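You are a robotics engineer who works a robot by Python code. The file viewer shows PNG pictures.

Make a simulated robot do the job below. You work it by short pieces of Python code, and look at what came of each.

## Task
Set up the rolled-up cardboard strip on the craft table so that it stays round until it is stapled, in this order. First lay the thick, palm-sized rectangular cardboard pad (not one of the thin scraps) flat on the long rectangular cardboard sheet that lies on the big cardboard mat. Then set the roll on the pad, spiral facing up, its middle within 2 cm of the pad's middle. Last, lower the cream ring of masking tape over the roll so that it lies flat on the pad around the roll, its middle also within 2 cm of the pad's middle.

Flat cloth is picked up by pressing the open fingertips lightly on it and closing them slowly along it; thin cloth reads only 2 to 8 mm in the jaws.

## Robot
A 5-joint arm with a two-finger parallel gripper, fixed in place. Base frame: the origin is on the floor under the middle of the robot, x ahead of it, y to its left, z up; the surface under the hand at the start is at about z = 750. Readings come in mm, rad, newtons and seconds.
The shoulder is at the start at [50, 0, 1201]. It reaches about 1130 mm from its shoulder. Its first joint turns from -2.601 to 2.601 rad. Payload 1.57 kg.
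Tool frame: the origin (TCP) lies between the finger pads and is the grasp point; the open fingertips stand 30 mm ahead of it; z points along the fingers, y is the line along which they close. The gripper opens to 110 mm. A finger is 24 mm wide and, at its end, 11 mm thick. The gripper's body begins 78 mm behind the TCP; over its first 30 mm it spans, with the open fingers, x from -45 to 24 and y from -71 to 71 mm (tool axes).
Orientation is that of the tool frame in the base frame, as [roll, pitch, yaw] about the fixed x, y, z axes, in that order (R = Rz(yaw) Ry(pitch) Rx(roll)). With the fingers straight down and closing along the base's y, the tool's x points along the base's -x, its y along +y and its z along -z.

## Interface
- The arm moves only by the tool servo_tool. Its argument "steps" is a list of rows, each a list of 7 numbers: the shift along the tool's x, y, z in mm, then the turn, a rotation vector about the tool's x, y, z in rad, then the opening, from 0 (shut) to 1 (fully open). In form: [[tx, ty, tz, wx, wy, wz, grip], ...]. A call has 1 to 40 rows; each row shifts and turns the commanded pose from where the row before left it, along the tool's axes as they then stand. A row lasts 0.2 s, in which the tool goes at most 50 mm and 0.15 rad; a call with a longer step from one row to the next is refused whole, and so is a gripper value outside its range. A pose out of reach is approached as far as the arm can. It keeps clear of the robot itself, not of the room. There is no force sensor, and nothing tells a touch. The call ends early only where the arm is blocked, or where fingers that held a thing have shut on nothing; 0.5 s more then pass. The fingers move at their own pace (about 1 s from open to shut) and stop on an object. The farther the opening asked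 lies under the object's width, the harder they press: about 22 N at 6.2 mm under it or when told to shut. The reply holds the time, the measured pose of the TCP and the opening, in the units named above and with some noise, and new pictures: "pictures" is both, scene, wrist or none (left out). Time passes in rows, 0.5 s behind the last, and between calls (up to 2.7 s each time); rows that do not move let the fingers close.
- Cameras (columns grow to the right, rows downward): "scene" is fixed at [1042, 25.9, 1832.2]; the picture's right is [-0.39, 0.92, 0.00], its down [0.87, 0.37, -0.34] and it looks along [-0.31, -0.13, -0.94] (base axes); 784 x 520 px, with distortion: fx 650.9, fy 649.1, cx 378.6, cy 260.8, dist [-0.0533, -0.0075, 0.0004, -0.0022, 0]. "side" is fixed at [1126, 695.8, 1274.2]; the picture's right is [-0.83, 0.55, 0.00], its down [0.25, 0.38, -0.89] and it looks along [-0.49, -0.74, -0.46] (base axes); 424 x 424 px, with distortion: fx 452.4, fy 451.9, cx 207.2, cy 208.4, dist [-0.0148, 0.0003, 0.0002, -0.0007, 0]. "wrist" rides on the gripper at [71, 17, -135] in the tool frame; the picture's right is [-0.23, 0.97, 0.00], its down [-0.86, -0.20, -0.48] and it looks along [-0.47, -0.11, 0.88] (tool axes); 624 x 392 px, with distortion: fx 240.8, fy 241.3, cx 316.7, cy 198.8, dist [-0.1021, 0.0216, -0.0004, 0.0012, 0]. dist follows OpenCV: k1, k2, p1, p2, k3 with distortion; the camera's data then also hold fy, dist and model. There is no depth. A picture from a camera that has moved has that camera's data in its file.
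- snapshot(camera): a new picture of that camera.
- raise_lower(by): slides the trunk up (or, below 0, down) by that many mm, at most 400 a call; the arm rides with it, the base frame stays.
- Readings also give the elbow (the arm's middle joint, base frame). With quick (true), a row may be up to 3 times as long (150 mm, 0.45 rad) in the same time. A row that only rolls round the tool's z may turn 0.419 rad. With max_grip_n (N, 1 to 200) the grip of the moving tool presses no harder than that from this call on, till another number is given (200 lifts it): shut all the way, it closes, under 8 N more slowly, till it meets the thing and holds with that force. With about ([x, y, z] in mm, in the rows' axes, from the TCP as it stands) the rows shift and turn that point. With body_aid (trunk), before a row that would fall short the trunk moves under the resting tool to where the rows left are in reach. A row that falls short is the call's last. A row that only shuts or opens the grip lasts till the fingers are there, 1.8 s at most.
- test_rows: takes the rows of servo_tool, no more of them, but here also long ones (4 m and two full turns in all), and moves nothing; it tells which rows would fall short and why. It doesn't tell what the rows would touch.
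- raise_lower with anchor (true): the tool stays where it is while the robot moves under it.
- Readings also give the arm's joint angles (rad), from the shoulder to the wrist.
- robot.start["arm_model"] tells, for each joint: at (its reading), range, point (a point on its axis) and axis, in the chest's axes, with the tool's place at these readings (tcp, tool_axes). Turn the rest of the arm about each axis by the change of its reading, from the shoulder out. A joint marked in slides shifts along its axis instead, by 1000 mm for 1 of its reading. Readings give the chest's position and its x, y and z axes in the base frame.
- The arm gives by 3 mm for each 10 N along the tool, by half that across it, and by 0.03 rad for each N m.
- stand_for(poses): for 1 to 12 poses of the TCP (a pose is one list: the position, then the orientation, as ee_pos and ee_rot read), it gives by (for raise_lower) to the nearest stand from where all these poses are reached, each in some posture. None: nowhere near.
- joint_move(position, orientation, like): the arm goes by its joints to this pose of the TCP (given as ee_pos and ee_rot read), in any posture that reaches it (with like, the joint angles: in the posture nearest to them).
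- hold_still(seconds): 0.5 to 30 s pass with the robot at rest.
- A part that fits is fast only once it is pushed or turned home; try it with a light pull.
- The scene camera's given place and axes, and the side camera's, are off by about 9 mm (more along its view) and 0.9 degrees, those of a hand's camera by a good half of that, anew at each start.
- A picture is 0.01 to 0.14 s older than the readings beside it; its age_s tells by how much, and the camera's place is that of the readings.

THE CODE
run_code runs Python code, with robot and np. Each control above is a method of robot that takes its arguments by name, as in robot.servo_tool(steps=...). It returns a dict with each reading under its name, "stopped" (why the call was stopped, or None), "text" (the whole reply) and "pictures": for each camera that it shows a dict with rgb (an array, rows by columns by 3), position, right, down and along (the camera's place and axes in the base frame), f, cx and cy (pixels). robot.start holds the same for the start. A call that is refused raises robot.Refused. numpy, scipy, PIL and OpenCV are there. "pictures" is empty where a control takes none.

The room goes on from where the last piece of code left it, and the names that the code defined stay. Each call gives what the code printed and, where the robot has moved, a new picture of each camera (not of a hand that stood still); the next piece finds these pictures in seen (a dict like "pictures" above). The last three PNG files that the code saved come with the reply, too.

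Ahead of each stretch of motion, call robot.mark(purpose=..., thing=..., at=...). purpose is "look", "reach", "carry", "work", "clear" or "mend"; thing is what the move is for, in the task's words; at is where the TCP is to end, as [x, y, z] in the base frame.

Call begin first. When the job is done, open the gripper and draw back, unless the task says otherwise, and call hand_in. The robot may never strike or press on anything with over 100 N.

Request:
begin()

```text
The code runs in /workdir/runs/start0.
clock: 0.0
ee_pos: [706.5, -408.1, 962.7]
ee_rot: [3.141, 0.0, -3.141]
gripper_width: 109.9
joint angles: [0.557, 0.0, 0.0, 0.253, 0.0, -1.571, -0.557]
elbow: [620.8, -356.4, 1197.3]
trunk travel left (down, up): [-696.0, 274.0]
chest position: [0.5, -0.4, 1201.3]
chest axes: [[1.0, 0.0, 0.0001], [0.0, 1.0, 0.0], [-0.0001, 0.0, 1.0]]
at 0 s; pictures: scene, wrist, side
```

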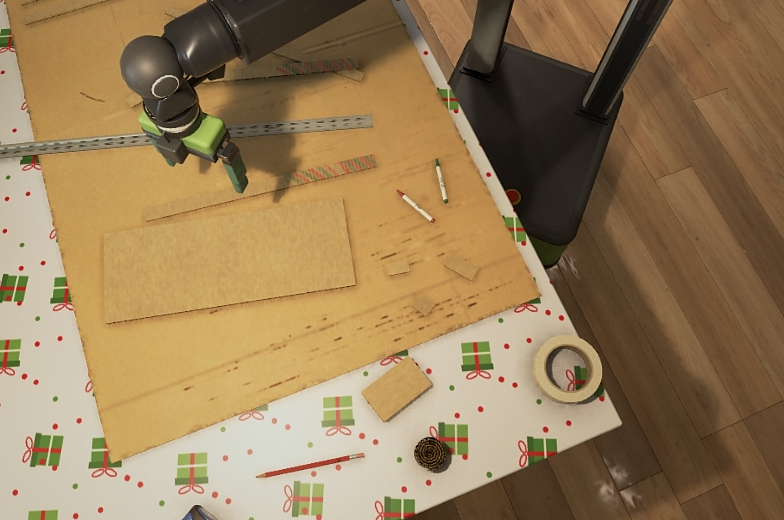

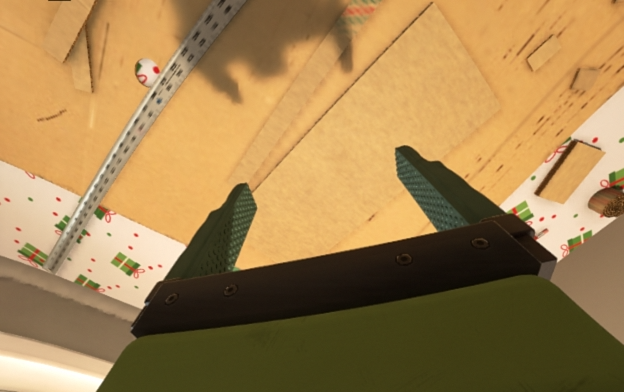

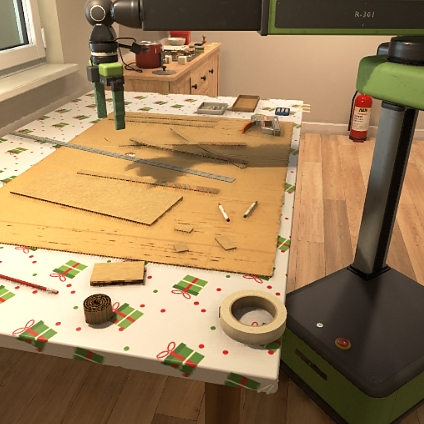

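```python
import cv2, json
from PIL import Image
s=robot.start
for k,v in s.items():
    if k!='pictures': print(k,v)
for c,p in s['pictures'].items():
    print(c,{k:v for k,v in p.items() if k!='rgb'})
def crop(p,box,sc,name):
    im=Image.fromarray(p['rgb']).crop(box); im=im.resize((im.width*sc,im.height*sc),Image.BICUBIC); im.save(name)
crop(s['pictures']['scene'],(340,320,640,500),4,'a.png')
crop(s['pictures']['side'],(60,240,310,370),5,'b.png')
crop(s['pictures']['wrist'],(480,100,624,260),5,'c.png')
```

```text
stopped None
text clock: 0.0
ee_pos: [706.5, -408.1, 962.7]
ee_rot: [3.141, 0.0, -3.141]
gripper_width: 109.9
joint angles: [0.557, 0.0, 0.0, 0.253, 0.0, -1.571, -0.557]
elbow: [620.8, -356.4, 1197.3]
trunk travel left (down, up): [-696.0, 274.0]
chest position: [0.5, -0.4, 1201.3]
chest axes: [[1.0, 0.0, 0.0001], [0.0, 1.0, 0.0], [-0.0001, 0.0, 1.0]]
clock 0.0
ee_pos [706.5, -408.1, 962.7]
ee_rot [3.141, 0.0, -3.141]
gripper_width 109.9
joint angles [0.557, 0.0, 0.0, 0.253, 0.0, -1.571, -0.557]
elbow [620.8, -356.4, 1197.3]
trunk travel left (down, up) [-696.0, 274.0]
chest position [0.5, -0.4, 1201.3]
chest axes [[1.0, 0.0, 0.0001], [0.0, 1.0, 0.0], [-0.0001, 0.0, 1.0]]
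arm_model {'at': [0.55606, 0.0, 0.0, 0.2536, 0.0, -1.5708, -0.55624], 'range': [[-2.56563, 2.56563], [0.0, 0.0], [0.0, 0.0], [0.0, 0.38397], [-2.86234, 2.86234], [-2.00713, 2.00713], [-3.00197, 3.00197]], 'point': [[50.1, 0.0, -109.9], [50.1, 0.0, 0.1], [389.9, -211.1, 0.1], [622.2, -355.5, 0.1], [622.2, -355.5, 0.1], [707.1, -408.3, 0.1], [707.1, -408.3, -64.9]], 'axis': [[-0.0001, 0.0, -1.0], [0.0, 0.0, 0.0], [0.0, 0.0, 0.0], [0.8494, -0.5278, -0.0001], [0.8494, -0.5278, -0.0001], [-0.5278, -0.8494, 0.0001], [-0.0001, 0.0, -1.0]], 'slides': [False, False, False, True, False, False, False], 'tcp': [707.1, -408.3, -237.9], 'tool_axes': [[-1.0, -0.0003, 0.0001], [-0.0003, 1.0, 0.0], [-0.0001, 0.0, -1.0]]}
scene {'position': array([1042. ,   25.9, 1832.2]), 'right': array([-0.3913,  0.9203,  0.    ]), 'down': array([ 0.8654,  0.368 , -0.3402]), 'along': array([-0.313 , -0.1331, -0.9404]), 'f': 650.9, 'cx': 378.6, 'cy': 260.8, 'fy': 649.1, 'dist': array([-0.0533, -0.0075,  0.0004, -0.0022,  0.    ]), 'model': 'radial', 'age_s': 0.105}
wrist {'position': array([ 635.5, -392.8, 1097.9]), 'right': array([0.228 , 0.9737, 0.0013]), 'down': array([ 0.8549, -0.2008,  0.4784]), 'along': array([ 0.466 , -0.1079, -0.8782]), 'f': 240.8, 'cx': 316.7, 'cy': 198.8, 'fy': 241.3, 'dist': array([-0.1021,  0.0216, -0.0004,  0.0012,  0.    ]), 'model': 'radial', 'age_s': 0.128}
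side {'position': array([1126. ,  695.8, 1274.2]), 'right': array([-0.8346,  0.5509,  0.    ]), 'down': array([ 0.252 ,  0.3817, -0.8893]), 'along': array([-0.4899, -0.7421, -0.4574]), 'f': 452.4, 'cx': 207.2, 'cy': 208.4, 'fy': 451.9, 'dist': array([-0.0148,  0.0003,  0.0002, -0.0007,  0.    ]), 'model': 'radial', 'age_s': 0.11}
at 0 s; pictures: a.png, b.png, c.png
```

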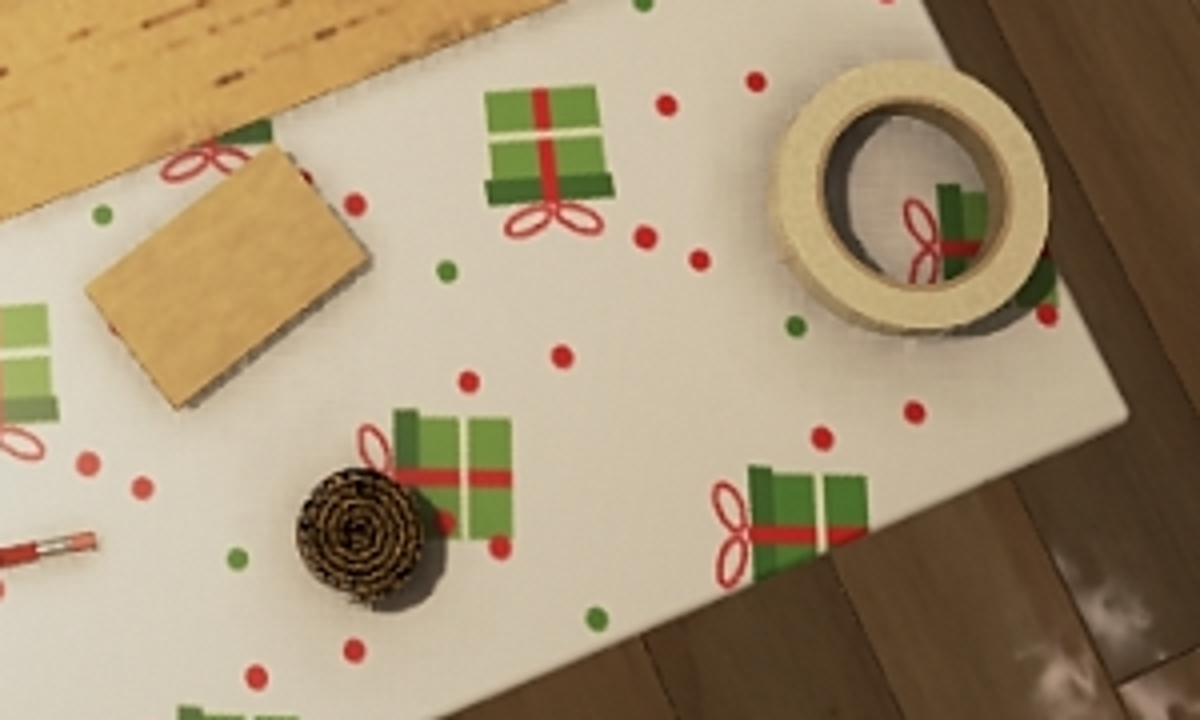

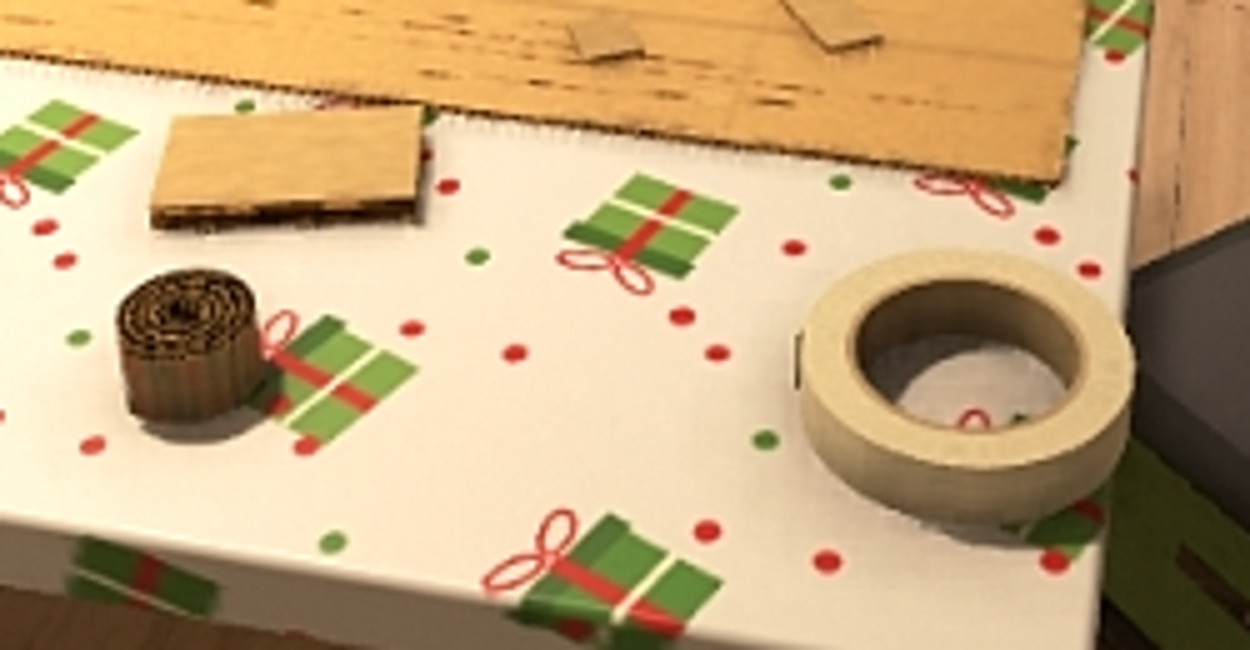

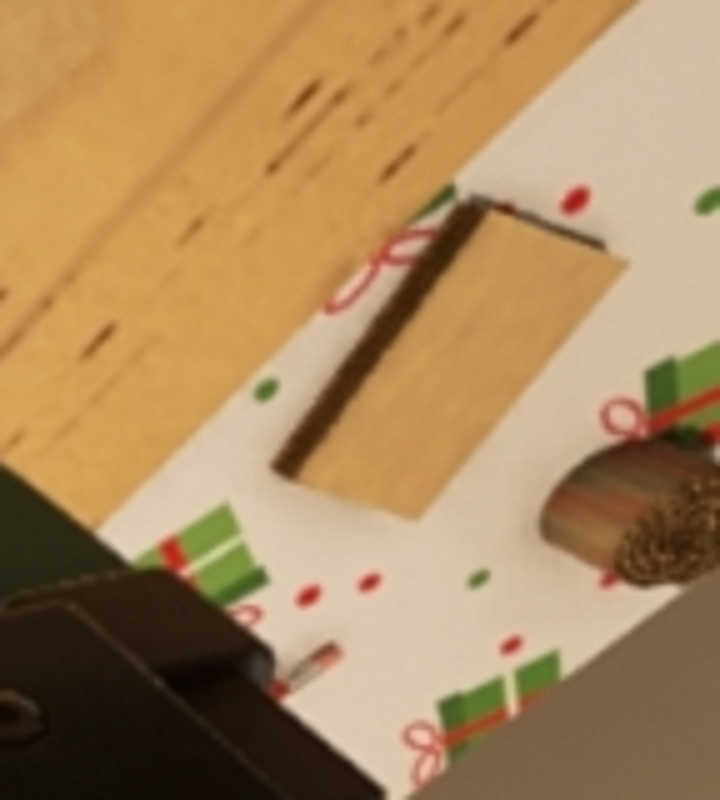

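```python
from scipy.spatial.transform import Rotation as Rot
from scipy.optimize import least_squares
np.set_printoptions(precision=3,suppress=True,linewidth=160)
def KD(p): return np.array([[p['f'],0,p['cx']],[0,p['fy'],p['cy']],[0,0,1.]]),np.array(p['dist'],float)
def RC(p):
    R=np.array([p['right'],p['down'],p['along']],float).T
    u,_,vt=np.linalg.svd(R); return u@vt
def ray(p,uv):
    K,D=KD(p)
    n=cv2.undistortPointsIter(np.array(uv,float).reshape(-1,1,2),K,D,None,None,(3,100,1e-9)).reshape(-1,2)
    d=np.c_[n,np.ones(len(n))]@RC(p).T
    return d/np.linalg.norm(d,axis=1,keepdims=True)
def onz(p,uv,z):
    d=ray(p,uv); o=np.array(p['position'],float)
    return o+d*((z-o[2])/d[:,2:3])
def proj(p,X):
    K,D=KD(p); Xc=(np.array(X,float).reshape(-1,3)-np.array(p['position']))@RC(p)
    return cv2.projectPoints(Xc,np.zeros(3),np.zeros(3),K,D)[0].reshape(-1,2)
def tri(obs):
    A=np.zeros((3,3));b=np.zeros(3)
    for p,uv in obs:
        d=ray(p,uv)[0];M=np.eye(3)-np.outer(d,d);A+=M;b+=M@np.array(p['position'])
    X=np.linalg.solve(A,b); return X,[proj(p,X)[0]-np.array(uv) for p,uv in obs]
P0=s['pictures']; SC,SD,W0=P0['scene'],P0['side'],P0['wrist']
fa=lambda x,y:(340+(x+.5)/4-.5,320+(y+.5)/4-.5)
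fb=lambda x,y:(60+(x+.5)/5-.5,240+(y+.5)/5-.5)
fc=lambda x,y:(480+(x+.5)/5-.5,100+(y+.5)/5-.5)
dots=[((355,204),(448,186),(576,200)),((447,271),(478,257),(712,201)),((102,214),(245,105),(266,389)),((88,463),(45,227),(309,596)),((142,487),(65,261),(370,582)),((237,558),(78,338),(479,579)),((256,677),None,(511,645)),((354,650),(92,445),None),((468,381),(412,328),None),((562,356),(514,353),None),((597,618),(332,542),None),((645,237),(682,316),None),((699,260),(717,353),None),((666,105),(793,247),None),((756,81),None,None),((796,326),(765,439),None),((821,438),(707,531),None),((914,412),(827,561),None),((1046,315),(1055,561),None),((643,1),(840,181),None)]
for a,b,c in dots:
    o=[(SC,fa(*a))]+([(SD,fb(*b))] if b else [])+([(W0,fc(*c))] if c else [])
    print([onz(p,uv,750)[0,:2] for p,uv in o], tri(o)[0] if len(o)>1 else '')
print('pad')
for a,b,c in [((85,290),(173,116),(297,479)),((276,143),(421,104),(487,207)),((367,257),(416,197),(629,263)),((176,407),(151,208),(417,520))]:
    print(tri([(SC,fa(*a)),(SD,fb(*b)),(W0,fc(*c))]),onz(SC,fa(*a),762))
print('roll',tri([(SC,fa(360,532)),(SD,fb(186,312))]))
print('ring',tri([(SC,fa(915,194)),(SD,fb(968,355))]))
print('sheet',onz(SC,[(104,235),(343,198),(355,284),(107,323)],757))
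print(robot.test_rows(steps=[[0,0,100,0,0,0,1]])['text'])
print(robot.test_rows(steps=[[0,0,20,0,0,0,1]])['text'])
```

```text
[array([829.109,  25.756]), array([820.756,  27.309]), array([817.165,  23.943])] [822.478  26.557 747.428]
[array([840.257,  71.229]), array([831.872,  73.793]), array([827.608,  69.873])] [833.334  72.564 747.224]
[array([874.153, -69.788]), array([865.072, -69.83 ]), array([863.76 , -70.505])] [868.115 -69.234 748.523]
[array([969.359, -34.624]), array([961.241, -33.512]), array([958.724, -33.717])] [963.749 -33.239 748.747]
[array([969.539, -10.804]), array([961.765,  -8.831]), array([958.264,  -9.704])] [963.845  -9.121 748.409]
[array([980.218,  35.103]), array([972.497,  37.001]), array([968.215,  36.139])] [974.345  36.907 748.374]
[array([1019.361,   59.5  ]), array([1006.133,   60.759])] [1015.125   63.18   745.242]
[array([994.836,  91.368]), array([987.006,  93.316])] [990.851  92.141 749.391]
[array([878.9  ,  95.316]), array([870.72 ,  97.373])] [874.772  96.492 749.528]
[array([854.468, 127.345]), array([846.753, 129.5  ])] [850.555 128.595 749.463]
[array([946.099, 176.195]), array([938.501, 178.365])] [942.213 177.256 749.332]
[array([794.978, 142.375]), array([786.508, 144.911])] [790.7   143.965 749.401]
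[array([795.297, 166.405]), array([787.035, 168.919])] [791.141 168.011 749.443]
[array([738.58 , 131.793]), array([730.117, 133.685])] [734.593 133.392 749.939]
[array([713.8  , 163.825])] 
[array([805.524, 212.59 ]), array([797.51 , 214.673])] [801.669 214.138 749.867]
[array([844.646, 236.608]), array([836.718, 239.72 ])] [840.474 238.318 748.956]
[array([820.008, 268.756]), array([812.335, 271.39 ])] [816.159 270.447 749.468]
[array([761.013, 307.802]), array([752.696, 310.905])] [756.933 309.919 749.527]
[array([699.417, 107.53 ]), array([690.727, 109.176])] [695.46  109.163 750.115]
pad
(array([900.638, -61.35 , 759.727]), [array([ 2.423, -3.265]), array([-1.1  ,  1.176]), array([-1.049,  2.345])]) [[907.366 -62.68  762.   ]]
(array([813.233, -14.422, 758.329]), [array([ 1.293, -3.622]), array([-0.9  ,  1.661]), array([-0.128,  2.556])]) [[820.527 -13.954 762.   ]]
(array([842.875,  39.449, 758.089]), [array([ 1.986, -3.293]), array([-1.358,  1.244]), array([-0.943,  2.073])]) [[849.91   38.384 762.   ]]
(array([929.792,  -8.791, 758.804]), [array([ 2.302, -3.117]), array([-1.289,  1.111]), array([-0.988,  1.915])]) [[936.129 -10.175 762.   ]]
roll (array([949.287,  76.505, 776.248]), [array([ 1.686, -2.526]), array([-2.728,  0.825])])
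ring (array([736.35 , 238.903, 772.746]), [array([ 1.784, -1.74 ]), array([-2.282,  0.861])])
sheet [[ 831.426 -599.371  757.   ]
 [ 597.202 -233.654  757.   ]
 [ 739.58  -147.157  757.   ]
 [ 970.185 -509.248  757.   ]]
would fall short: row 1 (row 1: the arm can't take that pose from this posture; short by 99.0 mm and 0.0 rad; the last pose is in reach with the trunk moved by -100.0 mm; with body_aid the robot looks for a place from which the rows are in reach)
would fall short: row 1 (row 1: the arm can't take that pose from this posture; short by 20.0 mm and 0.0 rad; no clear posture reaches the last pose from here; with body_aid the robot looks for a place from which the rows are in reach)
at 0 s; pictures: scene, wrist, side
```

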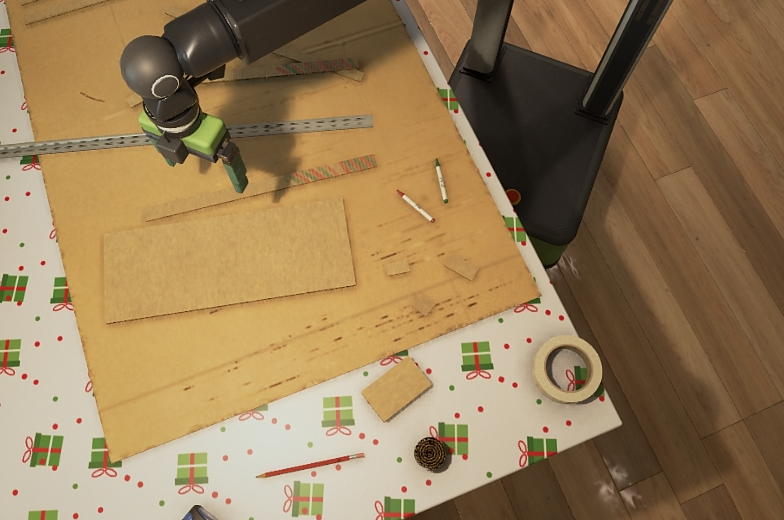

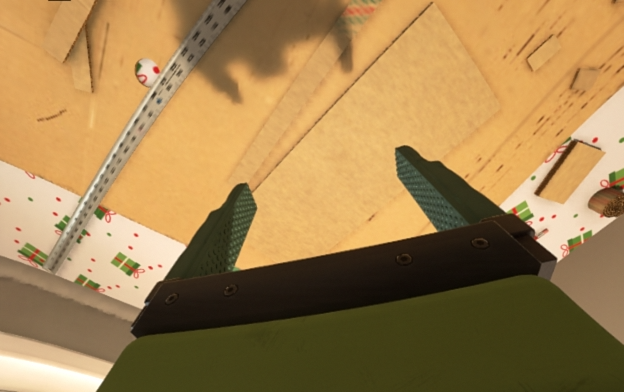

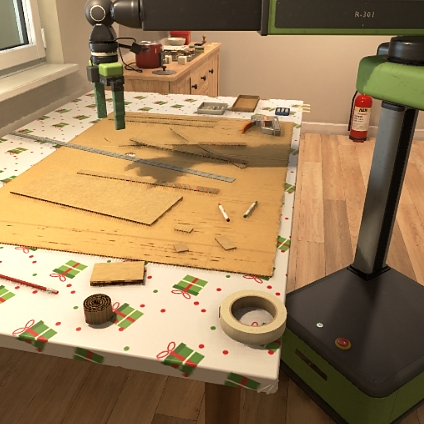

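```python
def avg(cam,n=6):
    ps=[]
    for i in range(n):
        r=robot.snapshot(camera=cam); ps.append(r['pictures'][cam])
    p=dict(ps[-1]); p['f32']=np.mean([q['rgb'].astype(np.float32) for q in ps],0); p['rgb']=p['f32'].round().astype(np.uint8)
    for k in ['position','right','down','along']: p[k]=np.mean([q[k] for q in ps],0)
    p['r']={k:v for k,v in r.items() if k!='pictures'}
    return p
SC0=avg('scene');SD0=avg('side');W0=avg('wrist')
print(W0['r'])
print('mat edge',onz(SC,[(112,462),(540,295),fa(0,220),fa(565,0)],754))
def circ(X):
    X=X[:,:2];A=np.c_[2*X,np.ones(len(X))];c=np.linalg.lstsq(A,(X**2).sum(1),rcond=None)[0];return c[:2],2*np.sqrt(c[2]+c[0]**2+c[1]**2)
print('ring out',circ(onz(SC,[fa(905,60),fa(1049,200),fa(920,329),fa(779,195)],775)),'in',circ(onz(SC,[fa(908,102),fa(1005,200),fa(920,287),fa(823,190)],775)))
print('ring out',circ(onz(SD,[fb(960,246),fb(1135,365),fb(980,468),fb(802,350)],775)),'in',circ(onz(SD,[fb(962,280),fb(1081,360),fb(975,427),fb(857,347)],775)))
print('roll',circ(onz(SC,[fa(360,466),fa(425,530),fa(362,598),fa(296,532)],780)),circ(onz(SD,[fb(186,268),fb(257,310),fb(186,358),fb(116,315)],780)))
crop(SC0,(110,80,270,210),6,'a.png')
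crop(SD0,(70,40,150,140),8,'b.png')
crop(W0,(140,120,540,320),3,'c.png')
```

```text
{'stopped': None, 'text': 'taken', 'taken': ''}
mat edge [[1166.326 -384.816  754.   ]
 [ 631.611  156.099  754.   ]
 [ 893.617 -107.355  754.   ]
 [ 713.314   76.223  754.   ]]
ring out (array([740.415, 236.   ]), np.float64(111.72106546023916)) in (array([740.835, 236.167]), np.float64(75.96846127458059))
ring out (array([731.917, 239.092]), np.float64(112.53511133535116)) in (array([731.868, 239.562]), np.float64(75.1783962875964))
roll (array([953.952,  75.446]), np.float64(50.237057588698086)) (array([945.635,  81.602]), np.float64(48.29305154927728))
at 0 s; pictures: a.png, b.png, c.png
```

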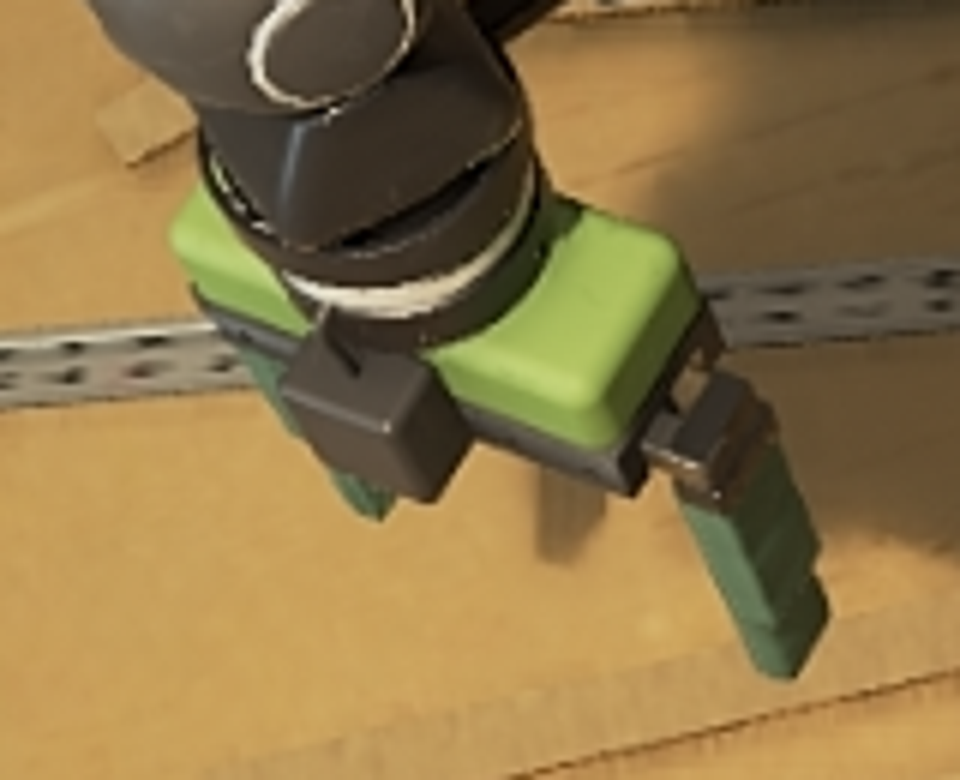

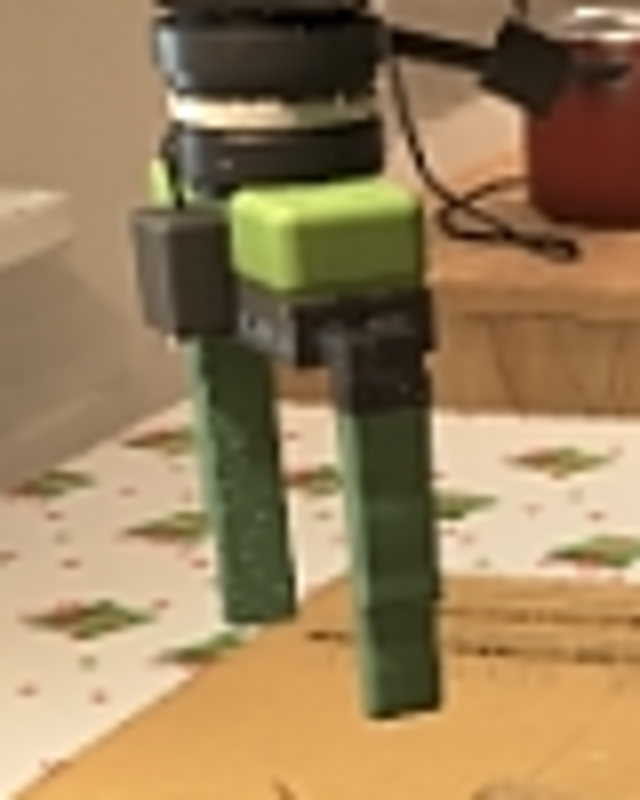

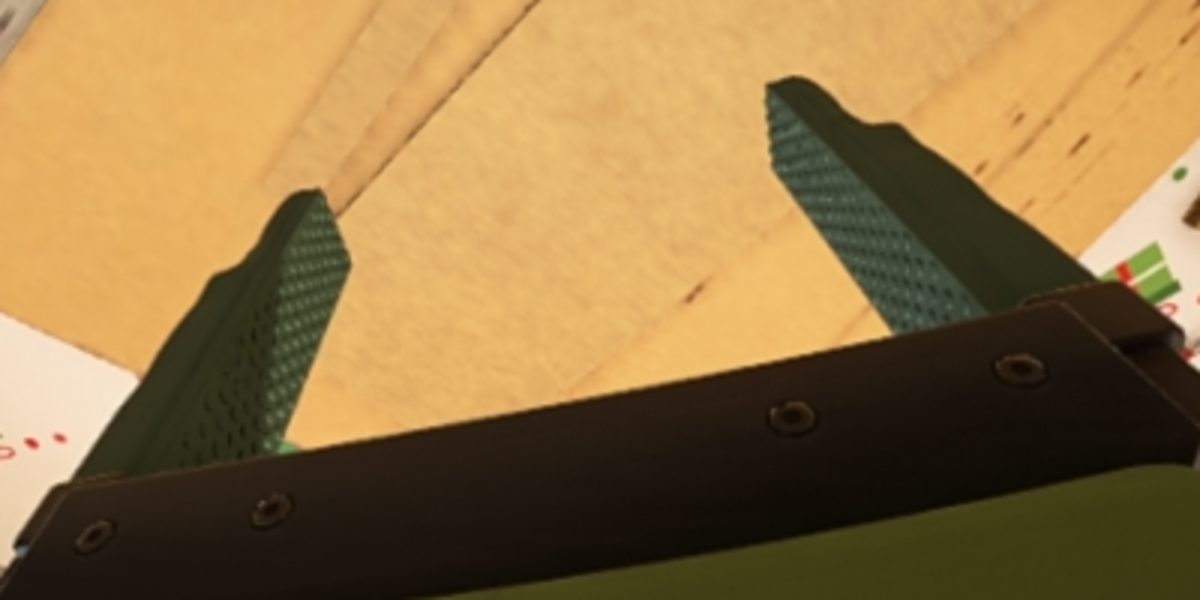

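```python
ST={'r':s,'grip':1.0}
def Rof(r): return Rot.from_euler('xyz',r['ee_rot']).as_matrix()
def yang(r):
    y=Rof(r)[:,1]; return np.arctan2(y[1],y[0])
def Rdown(a):
    y=np.array([np.cos(a),np.sin(a),0]);z=np.array([0,0,-1.]);return np.array([np.cross(y,z),y,z]).T
def plan(xy,ang,w=None,vmax=45,nmin=2):
    r=ST['r'];p0=np.array(r['ee_pos'][:2]);a0=yang(r);da=(ang-a0+np.pi)%(2*np.pi)-np.pi
    d=np.array(xy,float)-p0;g0=ST['grip'];g1=g0 if w is None else w/110
    n=max(nmin,int(np.ceil(max(np.linalg.norm(d)/vmax,abs(da)/0.135)*1.5)))
    t=np.linspace(0,1,n+1);u=3*t**2-2*t**3;rows=[]
    for i in range(n):
        R=Rdown(a0+da*u[i]);du=u[i+1]-u[i];v=R.T@np.r_[d*du,0]
        rows.append([float(v[0]),float(v[1]),0.,0.,0.,float(-da*du),float(g1 if i>=n//3 else g0)])
    return rows
def do(rows,**k):
    r=robot.servo_tool(steps=rows,**k);ST['r']=r;ST['grip']=rows[-1][6];print(r['text'],'| stopped',r['stopped']);return r
def lift(by):
    r=robot.raise_lower(by=float(by));ST['r']=r;print(r['text'],'| stopped',r['stopped']);return r
VIEWS=[dict(r=s,scene=SC0,side=SD0,wrist=W0)]
def look(n=4):
    v=dict(r=ST['r'],scene=avg('scene',n),side=avg('side',n),wrist=avg('wrist',n));VIEWS.append(v);return v
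rows=plan([872,-11],np.radians(61),80)
print(len(rows),robot.test_rows(steps=rows)['text'])
robot.mark(purpose='reach',thing='thick cardboard pad',at=[872,-11,782])
do(rows)
v=look()
```

```text
15 every row is in reach
clock: 3.5
ee_pos: [870.5, -12.8, 962.8]
ee_rot: [3.137, 0.002, 2.635]
gripper_width: 80.0
joint angles: [0.016, 0.0, 0.0, 0.3, 0.002, -1.567, 0.49]
elbow: [771.5, -9.6, 1199.6]
joints allow a turn about the tool's z of: [2.443, -3.491]
trunk travel left (down, up): [-696.0, 274.0]
chest position: [0.5, -0.4, 1201.3]
chest axes: [[1.0, 0.0, 0.0001], [0.0, 1.0, 0.0], [-0.0001, 0.0, 1.0]] | stopped None
at 4 s; pictures: scene, wrist, side
```

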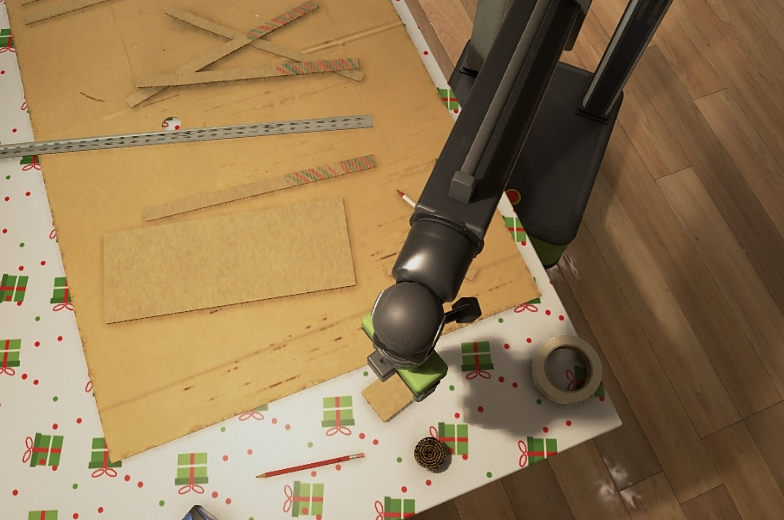

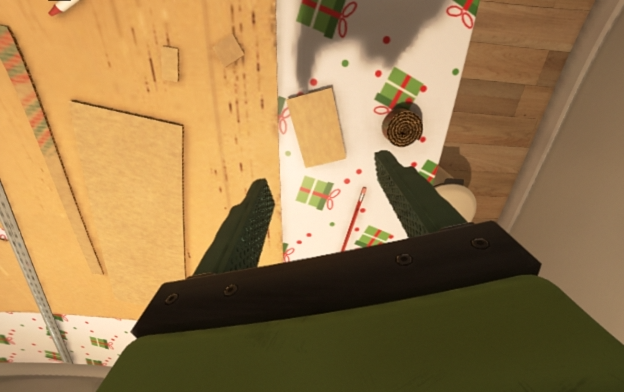

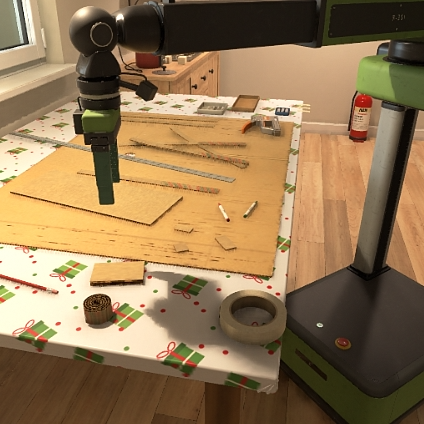

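```python
from scipy import ndimage as ndi
def blobs(p):
    im=p['f32'];B=im[...,2]+1
    bg=ndi.grey_closing(B,size=(21,21));d=np.clip(1-B/bg,0,1)
    lab,n=ndi.label(d>0.3);out=[]
    for i,sl in enumerate(ndi.find_objects(lab)):
        h=sl[0].stop-sl[0].start;w=sl[1].stop-sl[1].start
        if max(h,w)>22 or sl[0].start<4 or sl[1].start<4 or sl[0].stop>im.shape[0]-4 or sl[1].stop>im.shape[1]-4: continue
        S=(slice(sl[0].start-4,sl[0].stop+4),slice(sl[1].start-4,sl[1].stop+4))
        m=lab[S]==i+1
        if m.sum()<4: continue
        m1=ndi.binary_dilation(m,iterations=2);ring=ndi.binary_dilation(m1,iterations=1)&~m1
        c=im[S][ring];cm=np.median(c,0)
        if cm[2]/cm[0]<0.68 or (c[:,2]<0.8*cm[2]).mean()>0.05: continue
        wv=np.clip(1-B[S]/cm[2]-0.08,0,1)*m1;cy,cx=ndi.center_of_mass(wv)
        out.append((cx+S[1].start,cy+S[0].start))
    return np.array(out).reshape(-1,2)
b=blobs(SC0);DX=onz(SC0,b,750)[:,:2]+[-6,1];print(len(b))
def adj(p,c,x):
    q=dict(p);R=RC(p);q['position']=np.array(p['position'])+R@x[:3];R2=R@Rot.from_rotvec(x[3:6]).as_matrix()
    q['right'],q['down'],q['along']=R2.T;return q
CAL={'scene':np.zeros(6),'side':np.zeros(6),'wrist':np.zeros(6),'z':750.}
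# nominal wrist camera in tool frame
def wtool(v):
    R=Rof(v['r']);p=v['wrist'];return R.T@(p['position']-np.array(v['r']['ee_pos'])),R.T@RC(p)
for v in VIEWS: print(wtool(v))
WT=dict(W0);WT['position'],Rw=wtool(VIEWS[0]);WT['right'],WT['down'],WT['along']=Rw.T
fw=lambda x,y:(140+(x+.5)/3-.5,120+(y+.5)/3-.5)
FT=np.array([[12,-55,30],[-12,-55,30],[12,55,30],[-12,55,30.]]);FU=np.array([fw(321,188),fw(351,264),fw(765,84),fw(772,167)])
print(proj(WT,FT),FU, onz(WT,FU,30))
def gather(tol=12):
    obs=[]
    for vi,v in enumerate(VIEWS):
        for c in ['scene','side','wrist']:
            if c!='wrist' and vi>0: continue
            p=v[c]
            if 'b' not in p: p['b']=blobs(p)
            if len(p['b'])==0: continue
            X=onz(adj(p,c,CAL[c]),p['b'],CAL['z'])[:,:2];k=0
            for uv,x in zip(p['b'],X):
                dd=np.linalg.norm(DX-x,axis=1);j=dd.argmin()
                if dd[j]<tol: obs.append((vi,c,j,uv));k+=1
            print(vi,c,k,end='; ')
    return obs
def BA(obs,fsig=1.0):
    global DX
    nv=len(VIEWS);groups={}
    for vi,c,j,uv in obs: groups.setdefault((vi,c),[]).append((j,uv))
    def res(x):
        cal={'scene':x[:6],'side':x[6:12],'wrist':x[12:18]};z=x[18];e=x[19:19+6*nv].reshape(-1,6);X=x[19+6*nv:].reshape(-1,2);X=np.c_[X,np.full(len(X),z)]
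        out=[]
        for (vi,c),l in groups.items():
            p=adj(VIEWS[vi][c],c,cal[c]+(e[vi] if c=='wrist' else 0))
            out.append(((proj(p,X[[j for j,_ in l]])-np.array([u for _,u in l]))/0.25).ravel())
        out.append(((proj(adj(WT,0,cal['wrist']),FT)-FU)/fsig).ravel())
        sg=np.array([5,5,9,.01,.01,.01])
        out+= [x[:6]/sg,x[6:12]/sg,x[12:18]/sg/.55,[(z-748)/6],(e/np.array([.3,.3,.3,.0007,.0007,.0007])).ravel()]
        return np.concatenate(out)
    x0=np.r_[CAL['scene'],CAL['side'],CAL['wrist'],CAL['z'],np.zeros(6*nv),DX.ravel()]
    o=least_squares(res,x0,loss='soft_l1',f_scale=2,x_scale='jac');x=o.x
    CAL.update(scene=x[:6],side=x[6:12],wrist=x[12:18],z=x[18]);DX=x[19+6*nv:].reshape(-1,2)
    for vi,v in enumerate(VIEWS): v['e']=x[19+6*vi:25+6*vi]
    C=np.linalg.pinv(o.jac.T@o.jac);print('\nrms',np.sqrt(np.mean(o.fun**2)),CAL,'sd',np.sqrt(np.diag(C))[:19])
    print(onz(adj(WT,0,CAL['wrist']),FU,30))
BA(gather(),100)
BA(gather(5),1)
```

```text
65
(array([  70.991,   15.422, -135.191]), array([[-0.229, -0.855, -0.466],
       [ 0.974, -0.201, -0.109],
       [-0.001, -0.478,  0.878]]))
(array([  71.616,   18.255, -134.761]), array([[-0.225, -0.855, -0.467],
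       [ 0.974, -0.198, -0.109],
       [ 0.001, -0.48 ,  0.877]]))
[[243.756 179.637]
 [254.642 206.372]
 [390.033 147.024]
 [392.953 177.414]] [[246.667 182.333]
 [256.667 207.667]
 [394.667 147.667]
 [397.    175.333]] [[  9.37  -53.628  30.   ]
 [-13.51  -53.816  30.   ]
 [ 10.808  58.218  30.   ]
 [-10.984  58.158  30.   ]]
0 scene 65; 0 side 22; 0 wrist 6; 1 wrist 10; code5:64: RuntimeWarning: invalid value encountered in sqrt
  C=np.linalg.pinv(o.jac.T@o.jac);print('\nrms',np.sqrt(np.mean(o.fun**2)),CAL,'sd',np.sqrt(np.diag(C))[:19])

rms 2.1650663621510513 {'scene': array([-2.485, -1.678, -6.073,  0.003,  0.002, -0.006]), 'side': array([ 1.742,  0.19 , -5.592, -0.004, -0.004, -0.004]), 'wrist': array([-1.154,  1.424,  1.97 ,  0.008, -0.006,  0.01 ]), 'z': np.float64(742.9758362456271)} sd [3.687 3.402 4.057 0.003 0.003 0.003 3.153 2.892 4.448 0.001 0.003 0.002 2.167 2.372 3.152 0.004 0.002 0.002 3.193]
[[ 10.248 -54.972  30.   ]
 [-12.306 -55.341  30.   ]
 [ 10.317  55.812  30.   ]
 [-11.193  55.458  30.   ]]
0 scene 63; 0 side 22; 0 wrist 5; 1 wrist 10; 
rms 0.8620306653008633 {'scene': array([ 1.848, -0.186, -4.3  ,  0.004, -0.002, -0.006]), 'side': array([ 1.045, -1.343, -1.906, -0.004, -0.006, -0.005]), 'wrist': array([-2.173, -0.631,  2.167,  0.001, -0.003,  0.011]), 'z': np.float64(745.6377653665571)} sd [3.938 3.44  2.161 0.003 0.003 0.002 1.87  1.714 2.498 0.001 0.002 0.001 0.598 0.732 1.167 0.003 0.002 0.002 1.67 ]
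[[ 11.069 -55.001  30.   ]
 [-11.47  -55.436  30.   ]
 [ 11.131  55.302  30.   ]
 [-10.384  55.003  30.   ]]
at 4 s; pictures: none, as the robot has not moved
```

```python
for i in range(3):
    p=robot.snapshot(camera='wrist')['pictures']['wrist'];print(p['position'],p['right'],p['down'],p['along'])
print(W0['position'],W0['right'],W0['down'],W0['along'])
def cam(v,c): return adj(v[c],c,CAL[c]+(v.get('e',0) if c=='wrist' else 0))
crop(VIEWS[1]['wrist'],(270,70,440,190),7,'a.png')
```

```text
[ 816.2   37.5 1097.5] [0.67  0.743 0.004] [ 0.65  -0.589  0.48 ] [ 0.359 -0.319 -0.877]
[ 816.2   37.5 1097.5] [0.67  0.743 0.004] [ 0.65  -0.589  0.48 ] [ 0.359 -0.319 -0.877]
[ 816.2   37.5 1097.5] [0.67  0.743 0.004] [ 0.65  -0.589  0.48 ] [ 0.359 -0.319 -0.877]
[ 635.5 -392.8 1097.9] [0.228 0.974 0.001] [ 0.855 -0.201  0.478] [ 0.466 -0.108 -0.878]
at 4 s; pictures: a.png
```

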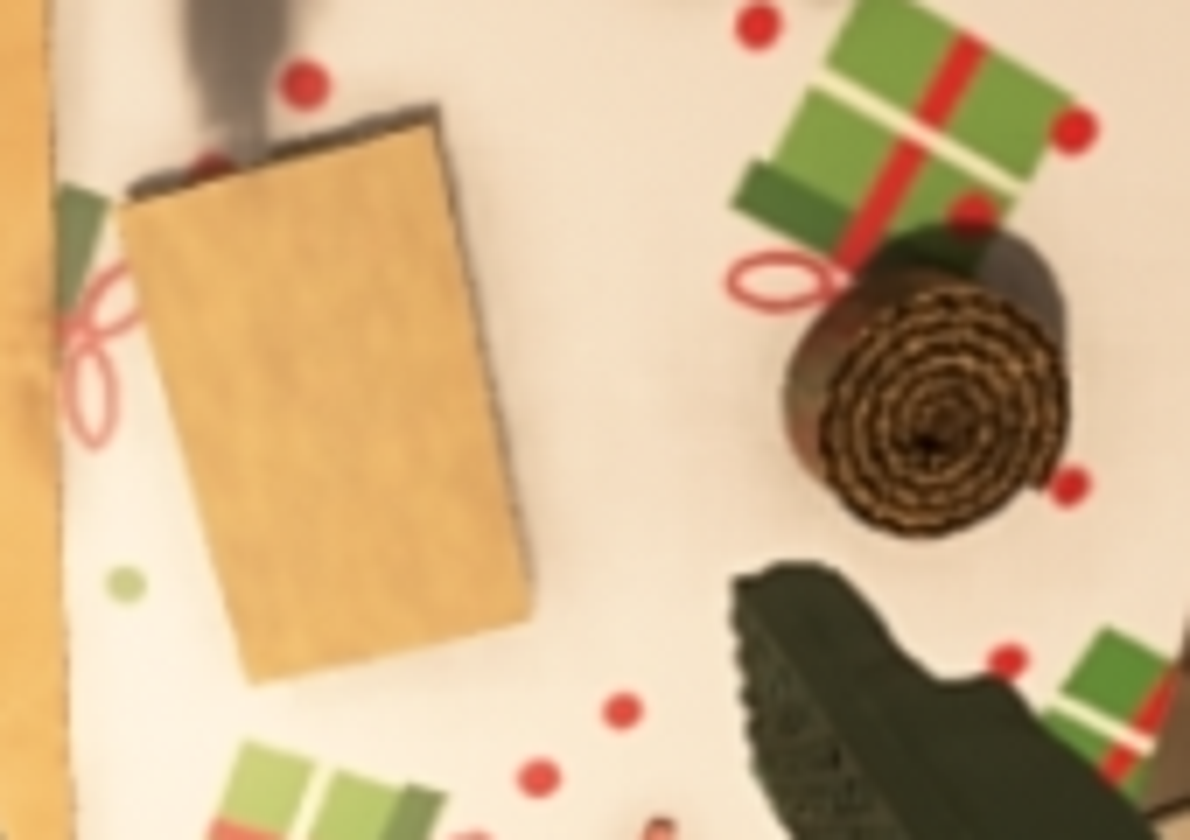

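```python
WT['position']=np.array([71.2,17,-135.])
Rw=Rot.from_matrix([wtool(v)[1] for v in VIEWS]).mean().as_matrix();WT['right'],WT['down'],WT['along']=Rw.T
BA(gather(5),1)
def tool(v):
    p=v['wrist'];R=RC(p)@Rw.T;return p['position']-R@WT['position'],R
def F(x0,y0,sc): return lambda x,y:(x0+(x+.5)/sc-.5,y0+(y+.5)/sc-.5)
f1=F(270,70,7);V0,V1=VIEWS[:2]
PC=[]
for a,b,c,d in [((85,290),(173,116),(297,479),(251,686)),((276,143),(421,104),(487,207),(117,208)),((367,257),(416,197),(629,263),(431,123)),((176,407),(151,208),(417,520),(534,617))]:
    X,e=tri([(cam(V0,'scene'),fa(*a)),(cam(V0,'side'),fb(*b)),(cam(V0,'wrist'),fc(*c)),(cam(V1,'wrist'),f1(*d))]);PC.append(X);print(X,np.abs(e).max())
PC=np.array(PC);print(PC.mean(0),[ (np.linalg.norm(PC[i]-PC[i-1]),np.degrees(np.arctan2(*(PC[i]-PC[i-1])[1::-1]))) for i in range(4)])
print('tool',tool(V0),tool(V1))
print('roll',tri([(cam(V0,'scene'),fa(360,532)),(cam(V0,'side'),fb(186,312)),(cam(V1,'wrist'),f1(944,411))]))
print('ring',tri([(cam(V0,'scene'),fa(915,194)),(cam(V0,'side'),fb(968,352))]))
```

```text
0 scene 63; 0 side 22; 0 wrist 8; 1 wrist 11; 
rms 0.8693952349373727 {'scene': array([ 9.078, -3.451, -3.643,  0.002, -0.01 , -0.005]), 'side': array([ 1.627, -1.086,  0.972, -0.003, -0.007, -0.005]), 'wrist': array([-3.724,  0.031,  2.429,  0.002, -0.002,  0.011]), 'z': np.float64(745.63328522352)} sd [2.78  3.113 2.147 0.003 0.003 0.001 1.889 1.597 2.37  0.001 0.002 0.001 0.472 0.652 1.162 0.003 0.001 0.002 1.399]
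[[ 10.916 -54.94   30.   ]
 [-11.602 -55.32   30.   ]
 [ 11.229  55.275  30.   ]
 [-10.263  55.021  30.   ]]
[901.495 -65.052 757.162] 0.6187189778143818
[814.004 -17.571 756.587] 0.6085205434385443
[843.514  36.355 756.483] 0.39785403526491336
[930.849 -11.739 756.312] 0.25097861374104014
[872.465 -14.502 756.636] [(np.float64(60.86527582506863), np.float64(-118.83713918732377)), (np.float64(99.5459764859446), np.float64(151.51181242348832)), (np.float64(61.473215418416174), np.float64(61.31089139732223)), (np.float64(99.70143971602434), np.float64(-28.84134838036782))]
tool (array([ 706.608, -409.683,  962.837]), array([[-1.   ,  0.001, -0.001],
       [ 0.001,  1.   ,  0.001],
       [ 0.001,  0.001, -1.   ]])) (array([870.838, -11.545, 962.62 ]), array([[-0.875,  0.484,  0.004],
       [ 0.484,  0.875,  0.002],
       [-0.003,  0.004, -1.   ]]))
roll (array([947.567,  75.101, 772.669]), [array([ 0.493, -0.345]), array([-0.017,  0.205]), array([-0.107,  0.739])])
ring (array([732.402, 235.244, 770.396]), [array([ 0.125, -0.122]), array([-0.16 ,  0.059])])
at 4 s; pictures: none, as the robot has not moved
```

```python
robot.mark(purpose='reach',thing='thick cardboard pad',at=[871,-12,778])
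lift(-160)
v=look();print(tool(v))
BA(gather(5),1)
def overlay(v,c,polys,box,sc,name):
    p=cam(v,c);im=np.array(Image.fromarray(v[c]['rgb']).crop(box).resize(((box[2]-box[0])*sc,(box[3]-box[1])*sc),Image.BICUBIC))
    for X in polys:
        u=(proj(p,X)-np.array(box[:2])+.5)*sc-.5
        for q in u: cv2.circle(im,(int(round(q[0])),int(round(q[1]))),2,(0,0,255),-1)
    Image.fromarray(im).save(name)
overlay(v,'wrist',[PC],(220,60,520,260),4,'a.png')
```

```text
clock: 5.8
ee_pos: [872.6, -12.0, 802.6]
ee_rot: [3.137, 0.002, 2.635]
gripper_width: 80.0
joint angles: [0.014, 0.0, 0.0, 0.302, 0.002, -1.567, 0.492]
elbow: [770.3, -9.5, 1038.2]
trunk travel left (down, up): [-536.0, 434.0]
chest position: [0.7, -0.6, 1039.8]
chest axes: [[1.0, 0.0, 0.0], [0.0, 1.0, 0.0], [0.0, 0.0, 1.0]] | stopped None
(array([870.492, -12.335, 802.446]), array([[-0.874,  0.486,  0.002],
       [ 0.486,  0.874,  0.001],
       [-0.001,  0.001, -1.   ]]))
0 scene 63; 0 side 22; 0 wrist 9; 1 wrist 11; 2 wrist 2; 
rms 0.8663874468284465 {'scene': array([ 9.485, -2.918, -2.524,  0.003, -0.01 , -0.005]), 'side': array([ 1.498, -1.449,  2.481, -0.003, -0.007, -0.005]), 'wrist': array([-3.728,  0.106,  2.25 ,  0.003, -0.002,  0.011]), 'z': np.float64(745.9743571402265)} sd [2.748 2.991 2.058 0.003 0.002 0.001 1.69  1.543 2.194 0.001 0.002 0.001 0.467 0.565 1.152 0.002 0.001 0.001 1.192]
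[[ 10.969 -54.992  30.   ]
 [-11.563 -55.361  30.   ]
 [ 11.307  55.328  30.   ]
 [-10.198  55.074  30.   ]]
at 6 s; pictures: scene, wrist, side, a.png
```

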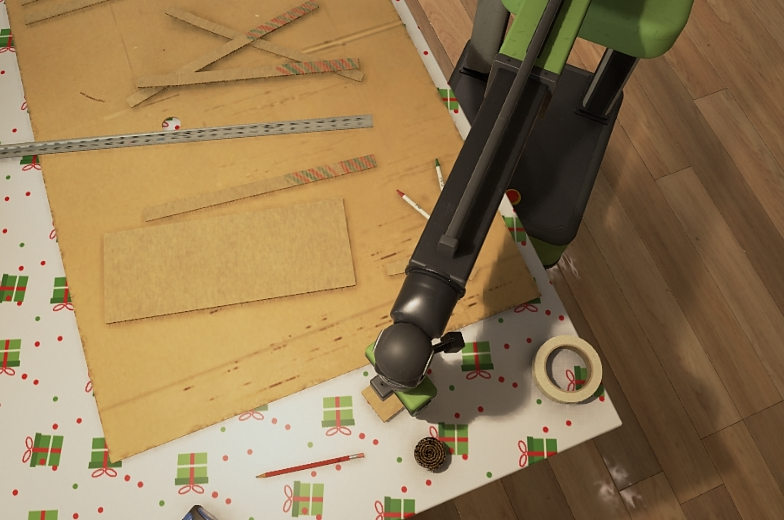

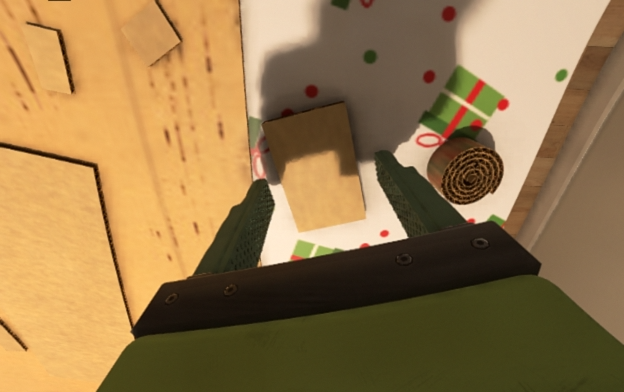

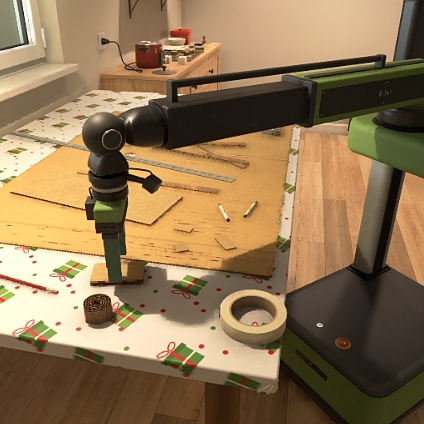

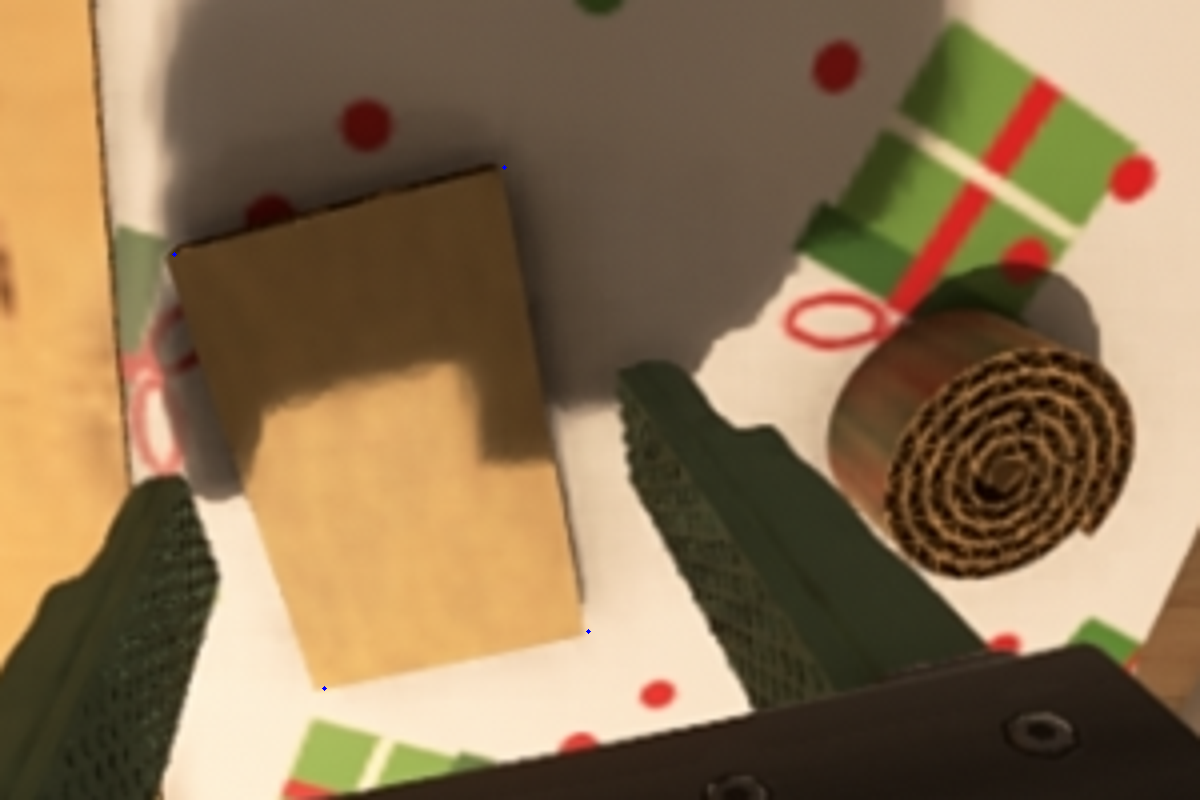

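```python
lift(-24)
do([[0,0,0,0,0,0,0.]],max_grip_n=15)
v=look();print(tool(v))
```

```text
clock: 6.8
ee_pos: [871.6, -10.6, 779.1]
ee_rot: [3.141, 0.001, 2.637]
gripper_width: 79.2
joint angles: [0.014, 0.0, 0.0, 0.302, 0.0, -1.571, 0.492]
elbow: [771.6, -14.2, 1016.5]
trunk travel left (down, up): [-512.0, 458.0]
chest position: [-1.3, -0.4, 1017.4]
chest axes: [[1.0, 0.0, 0.0012], [0.0, 1.0, 0.0], [-0.0012, 0.0, 1.0]] | stopped None
clock: 7.7
ee_pos: [870.6, -11.4, 780.7]
ee_rot: [3.141, -0.001, 2.637]
gripper_width: 71.8
joint angles: [0.014, 0.0, 0.0, 0.302, 0.0, -1.573, 0.49]
elbow: [771.6, -14.2, 1016.5]
joints allow a turn about the tool's z of: [2.443, -3.491]
trunk travel left (down, up): [-512.0, 458.0]
chest position: [-1.6, -0.4, 1017.2]
chest axes: [[1.0, 0.0, 0.0014], [0.0, 1.0, 0.0], [-0.0014, 0.0, 1.0]]
stopped in row 1: the arm was blocked; the commanded pose is now the measured one | stopped stopped in row 1: the arm was blocked; the commanded pose is now the measured one
(array([870.849, -13.045, 779.542]), array([[-0.874,  0.485,  0.001],
       [ 0.485,  0.874, -0.002],
       [-0.002, -0.001, -1.   ]]))
at 8 s; pictures: scene, wrist, side
```

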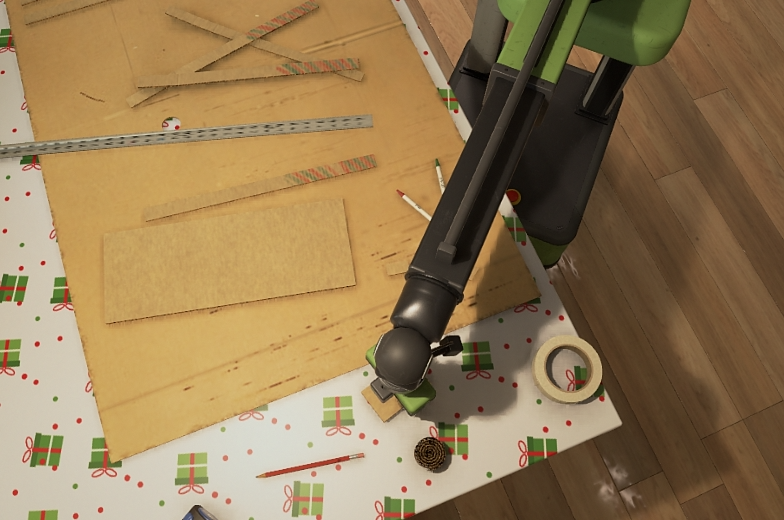

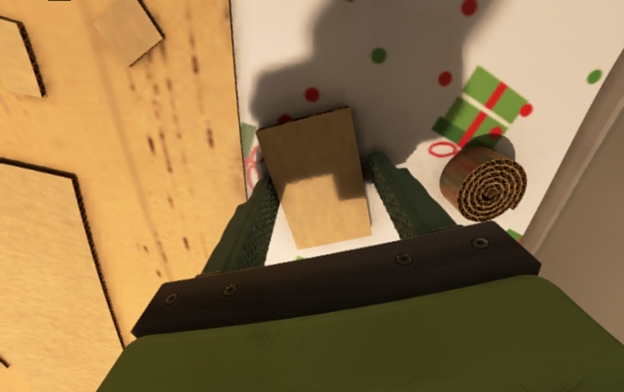

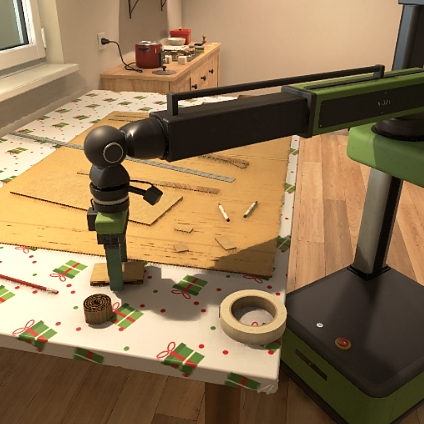

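```python
robot.mark(purpose='mend',thing='thick cardboard pad',at=[871,-12,782.5])
lift(3.5)
crop(v['wrist'],(220,90,450,260),5,'a.png')
v=look();print(tool(v))
crop(v['wrist'],(220,90,450,260),5,'b.png')
crop(v['side'],(80,240,160,310),12,'c.png')
```

```text
clock: 8.4
ee_pos: [871.4, -11.1, 782.0]
ee_rot: [3.141, 0.001, 2.637]
gripper_width: 72.6
joint angles: [0.014, 0.0, 0.0, 0.302, 0.0, -1.569, 0.492]
elbow: [769.9, -9.5, 1017.6]
trunk travel left (down, up): [-515.0, 455.0]
chest position: [-1.1, 0.2, 1019.4]
chest axes: [[1.0, 0.0, 0.0003], [0.0, 1.0, 0.0], [-0.0003, 0.0, 1.0]] | stopped None
(array([872.13 , -10.794, 781.722]), array([[-0.875,  0.485,  0.002],
       [ 0.485,  0.875, -0.   ],
       [-0.002,  0.001, -1.   ]]))
at 8 s; pictures: scene, wrist, side, a.png, b.png, c.png
```

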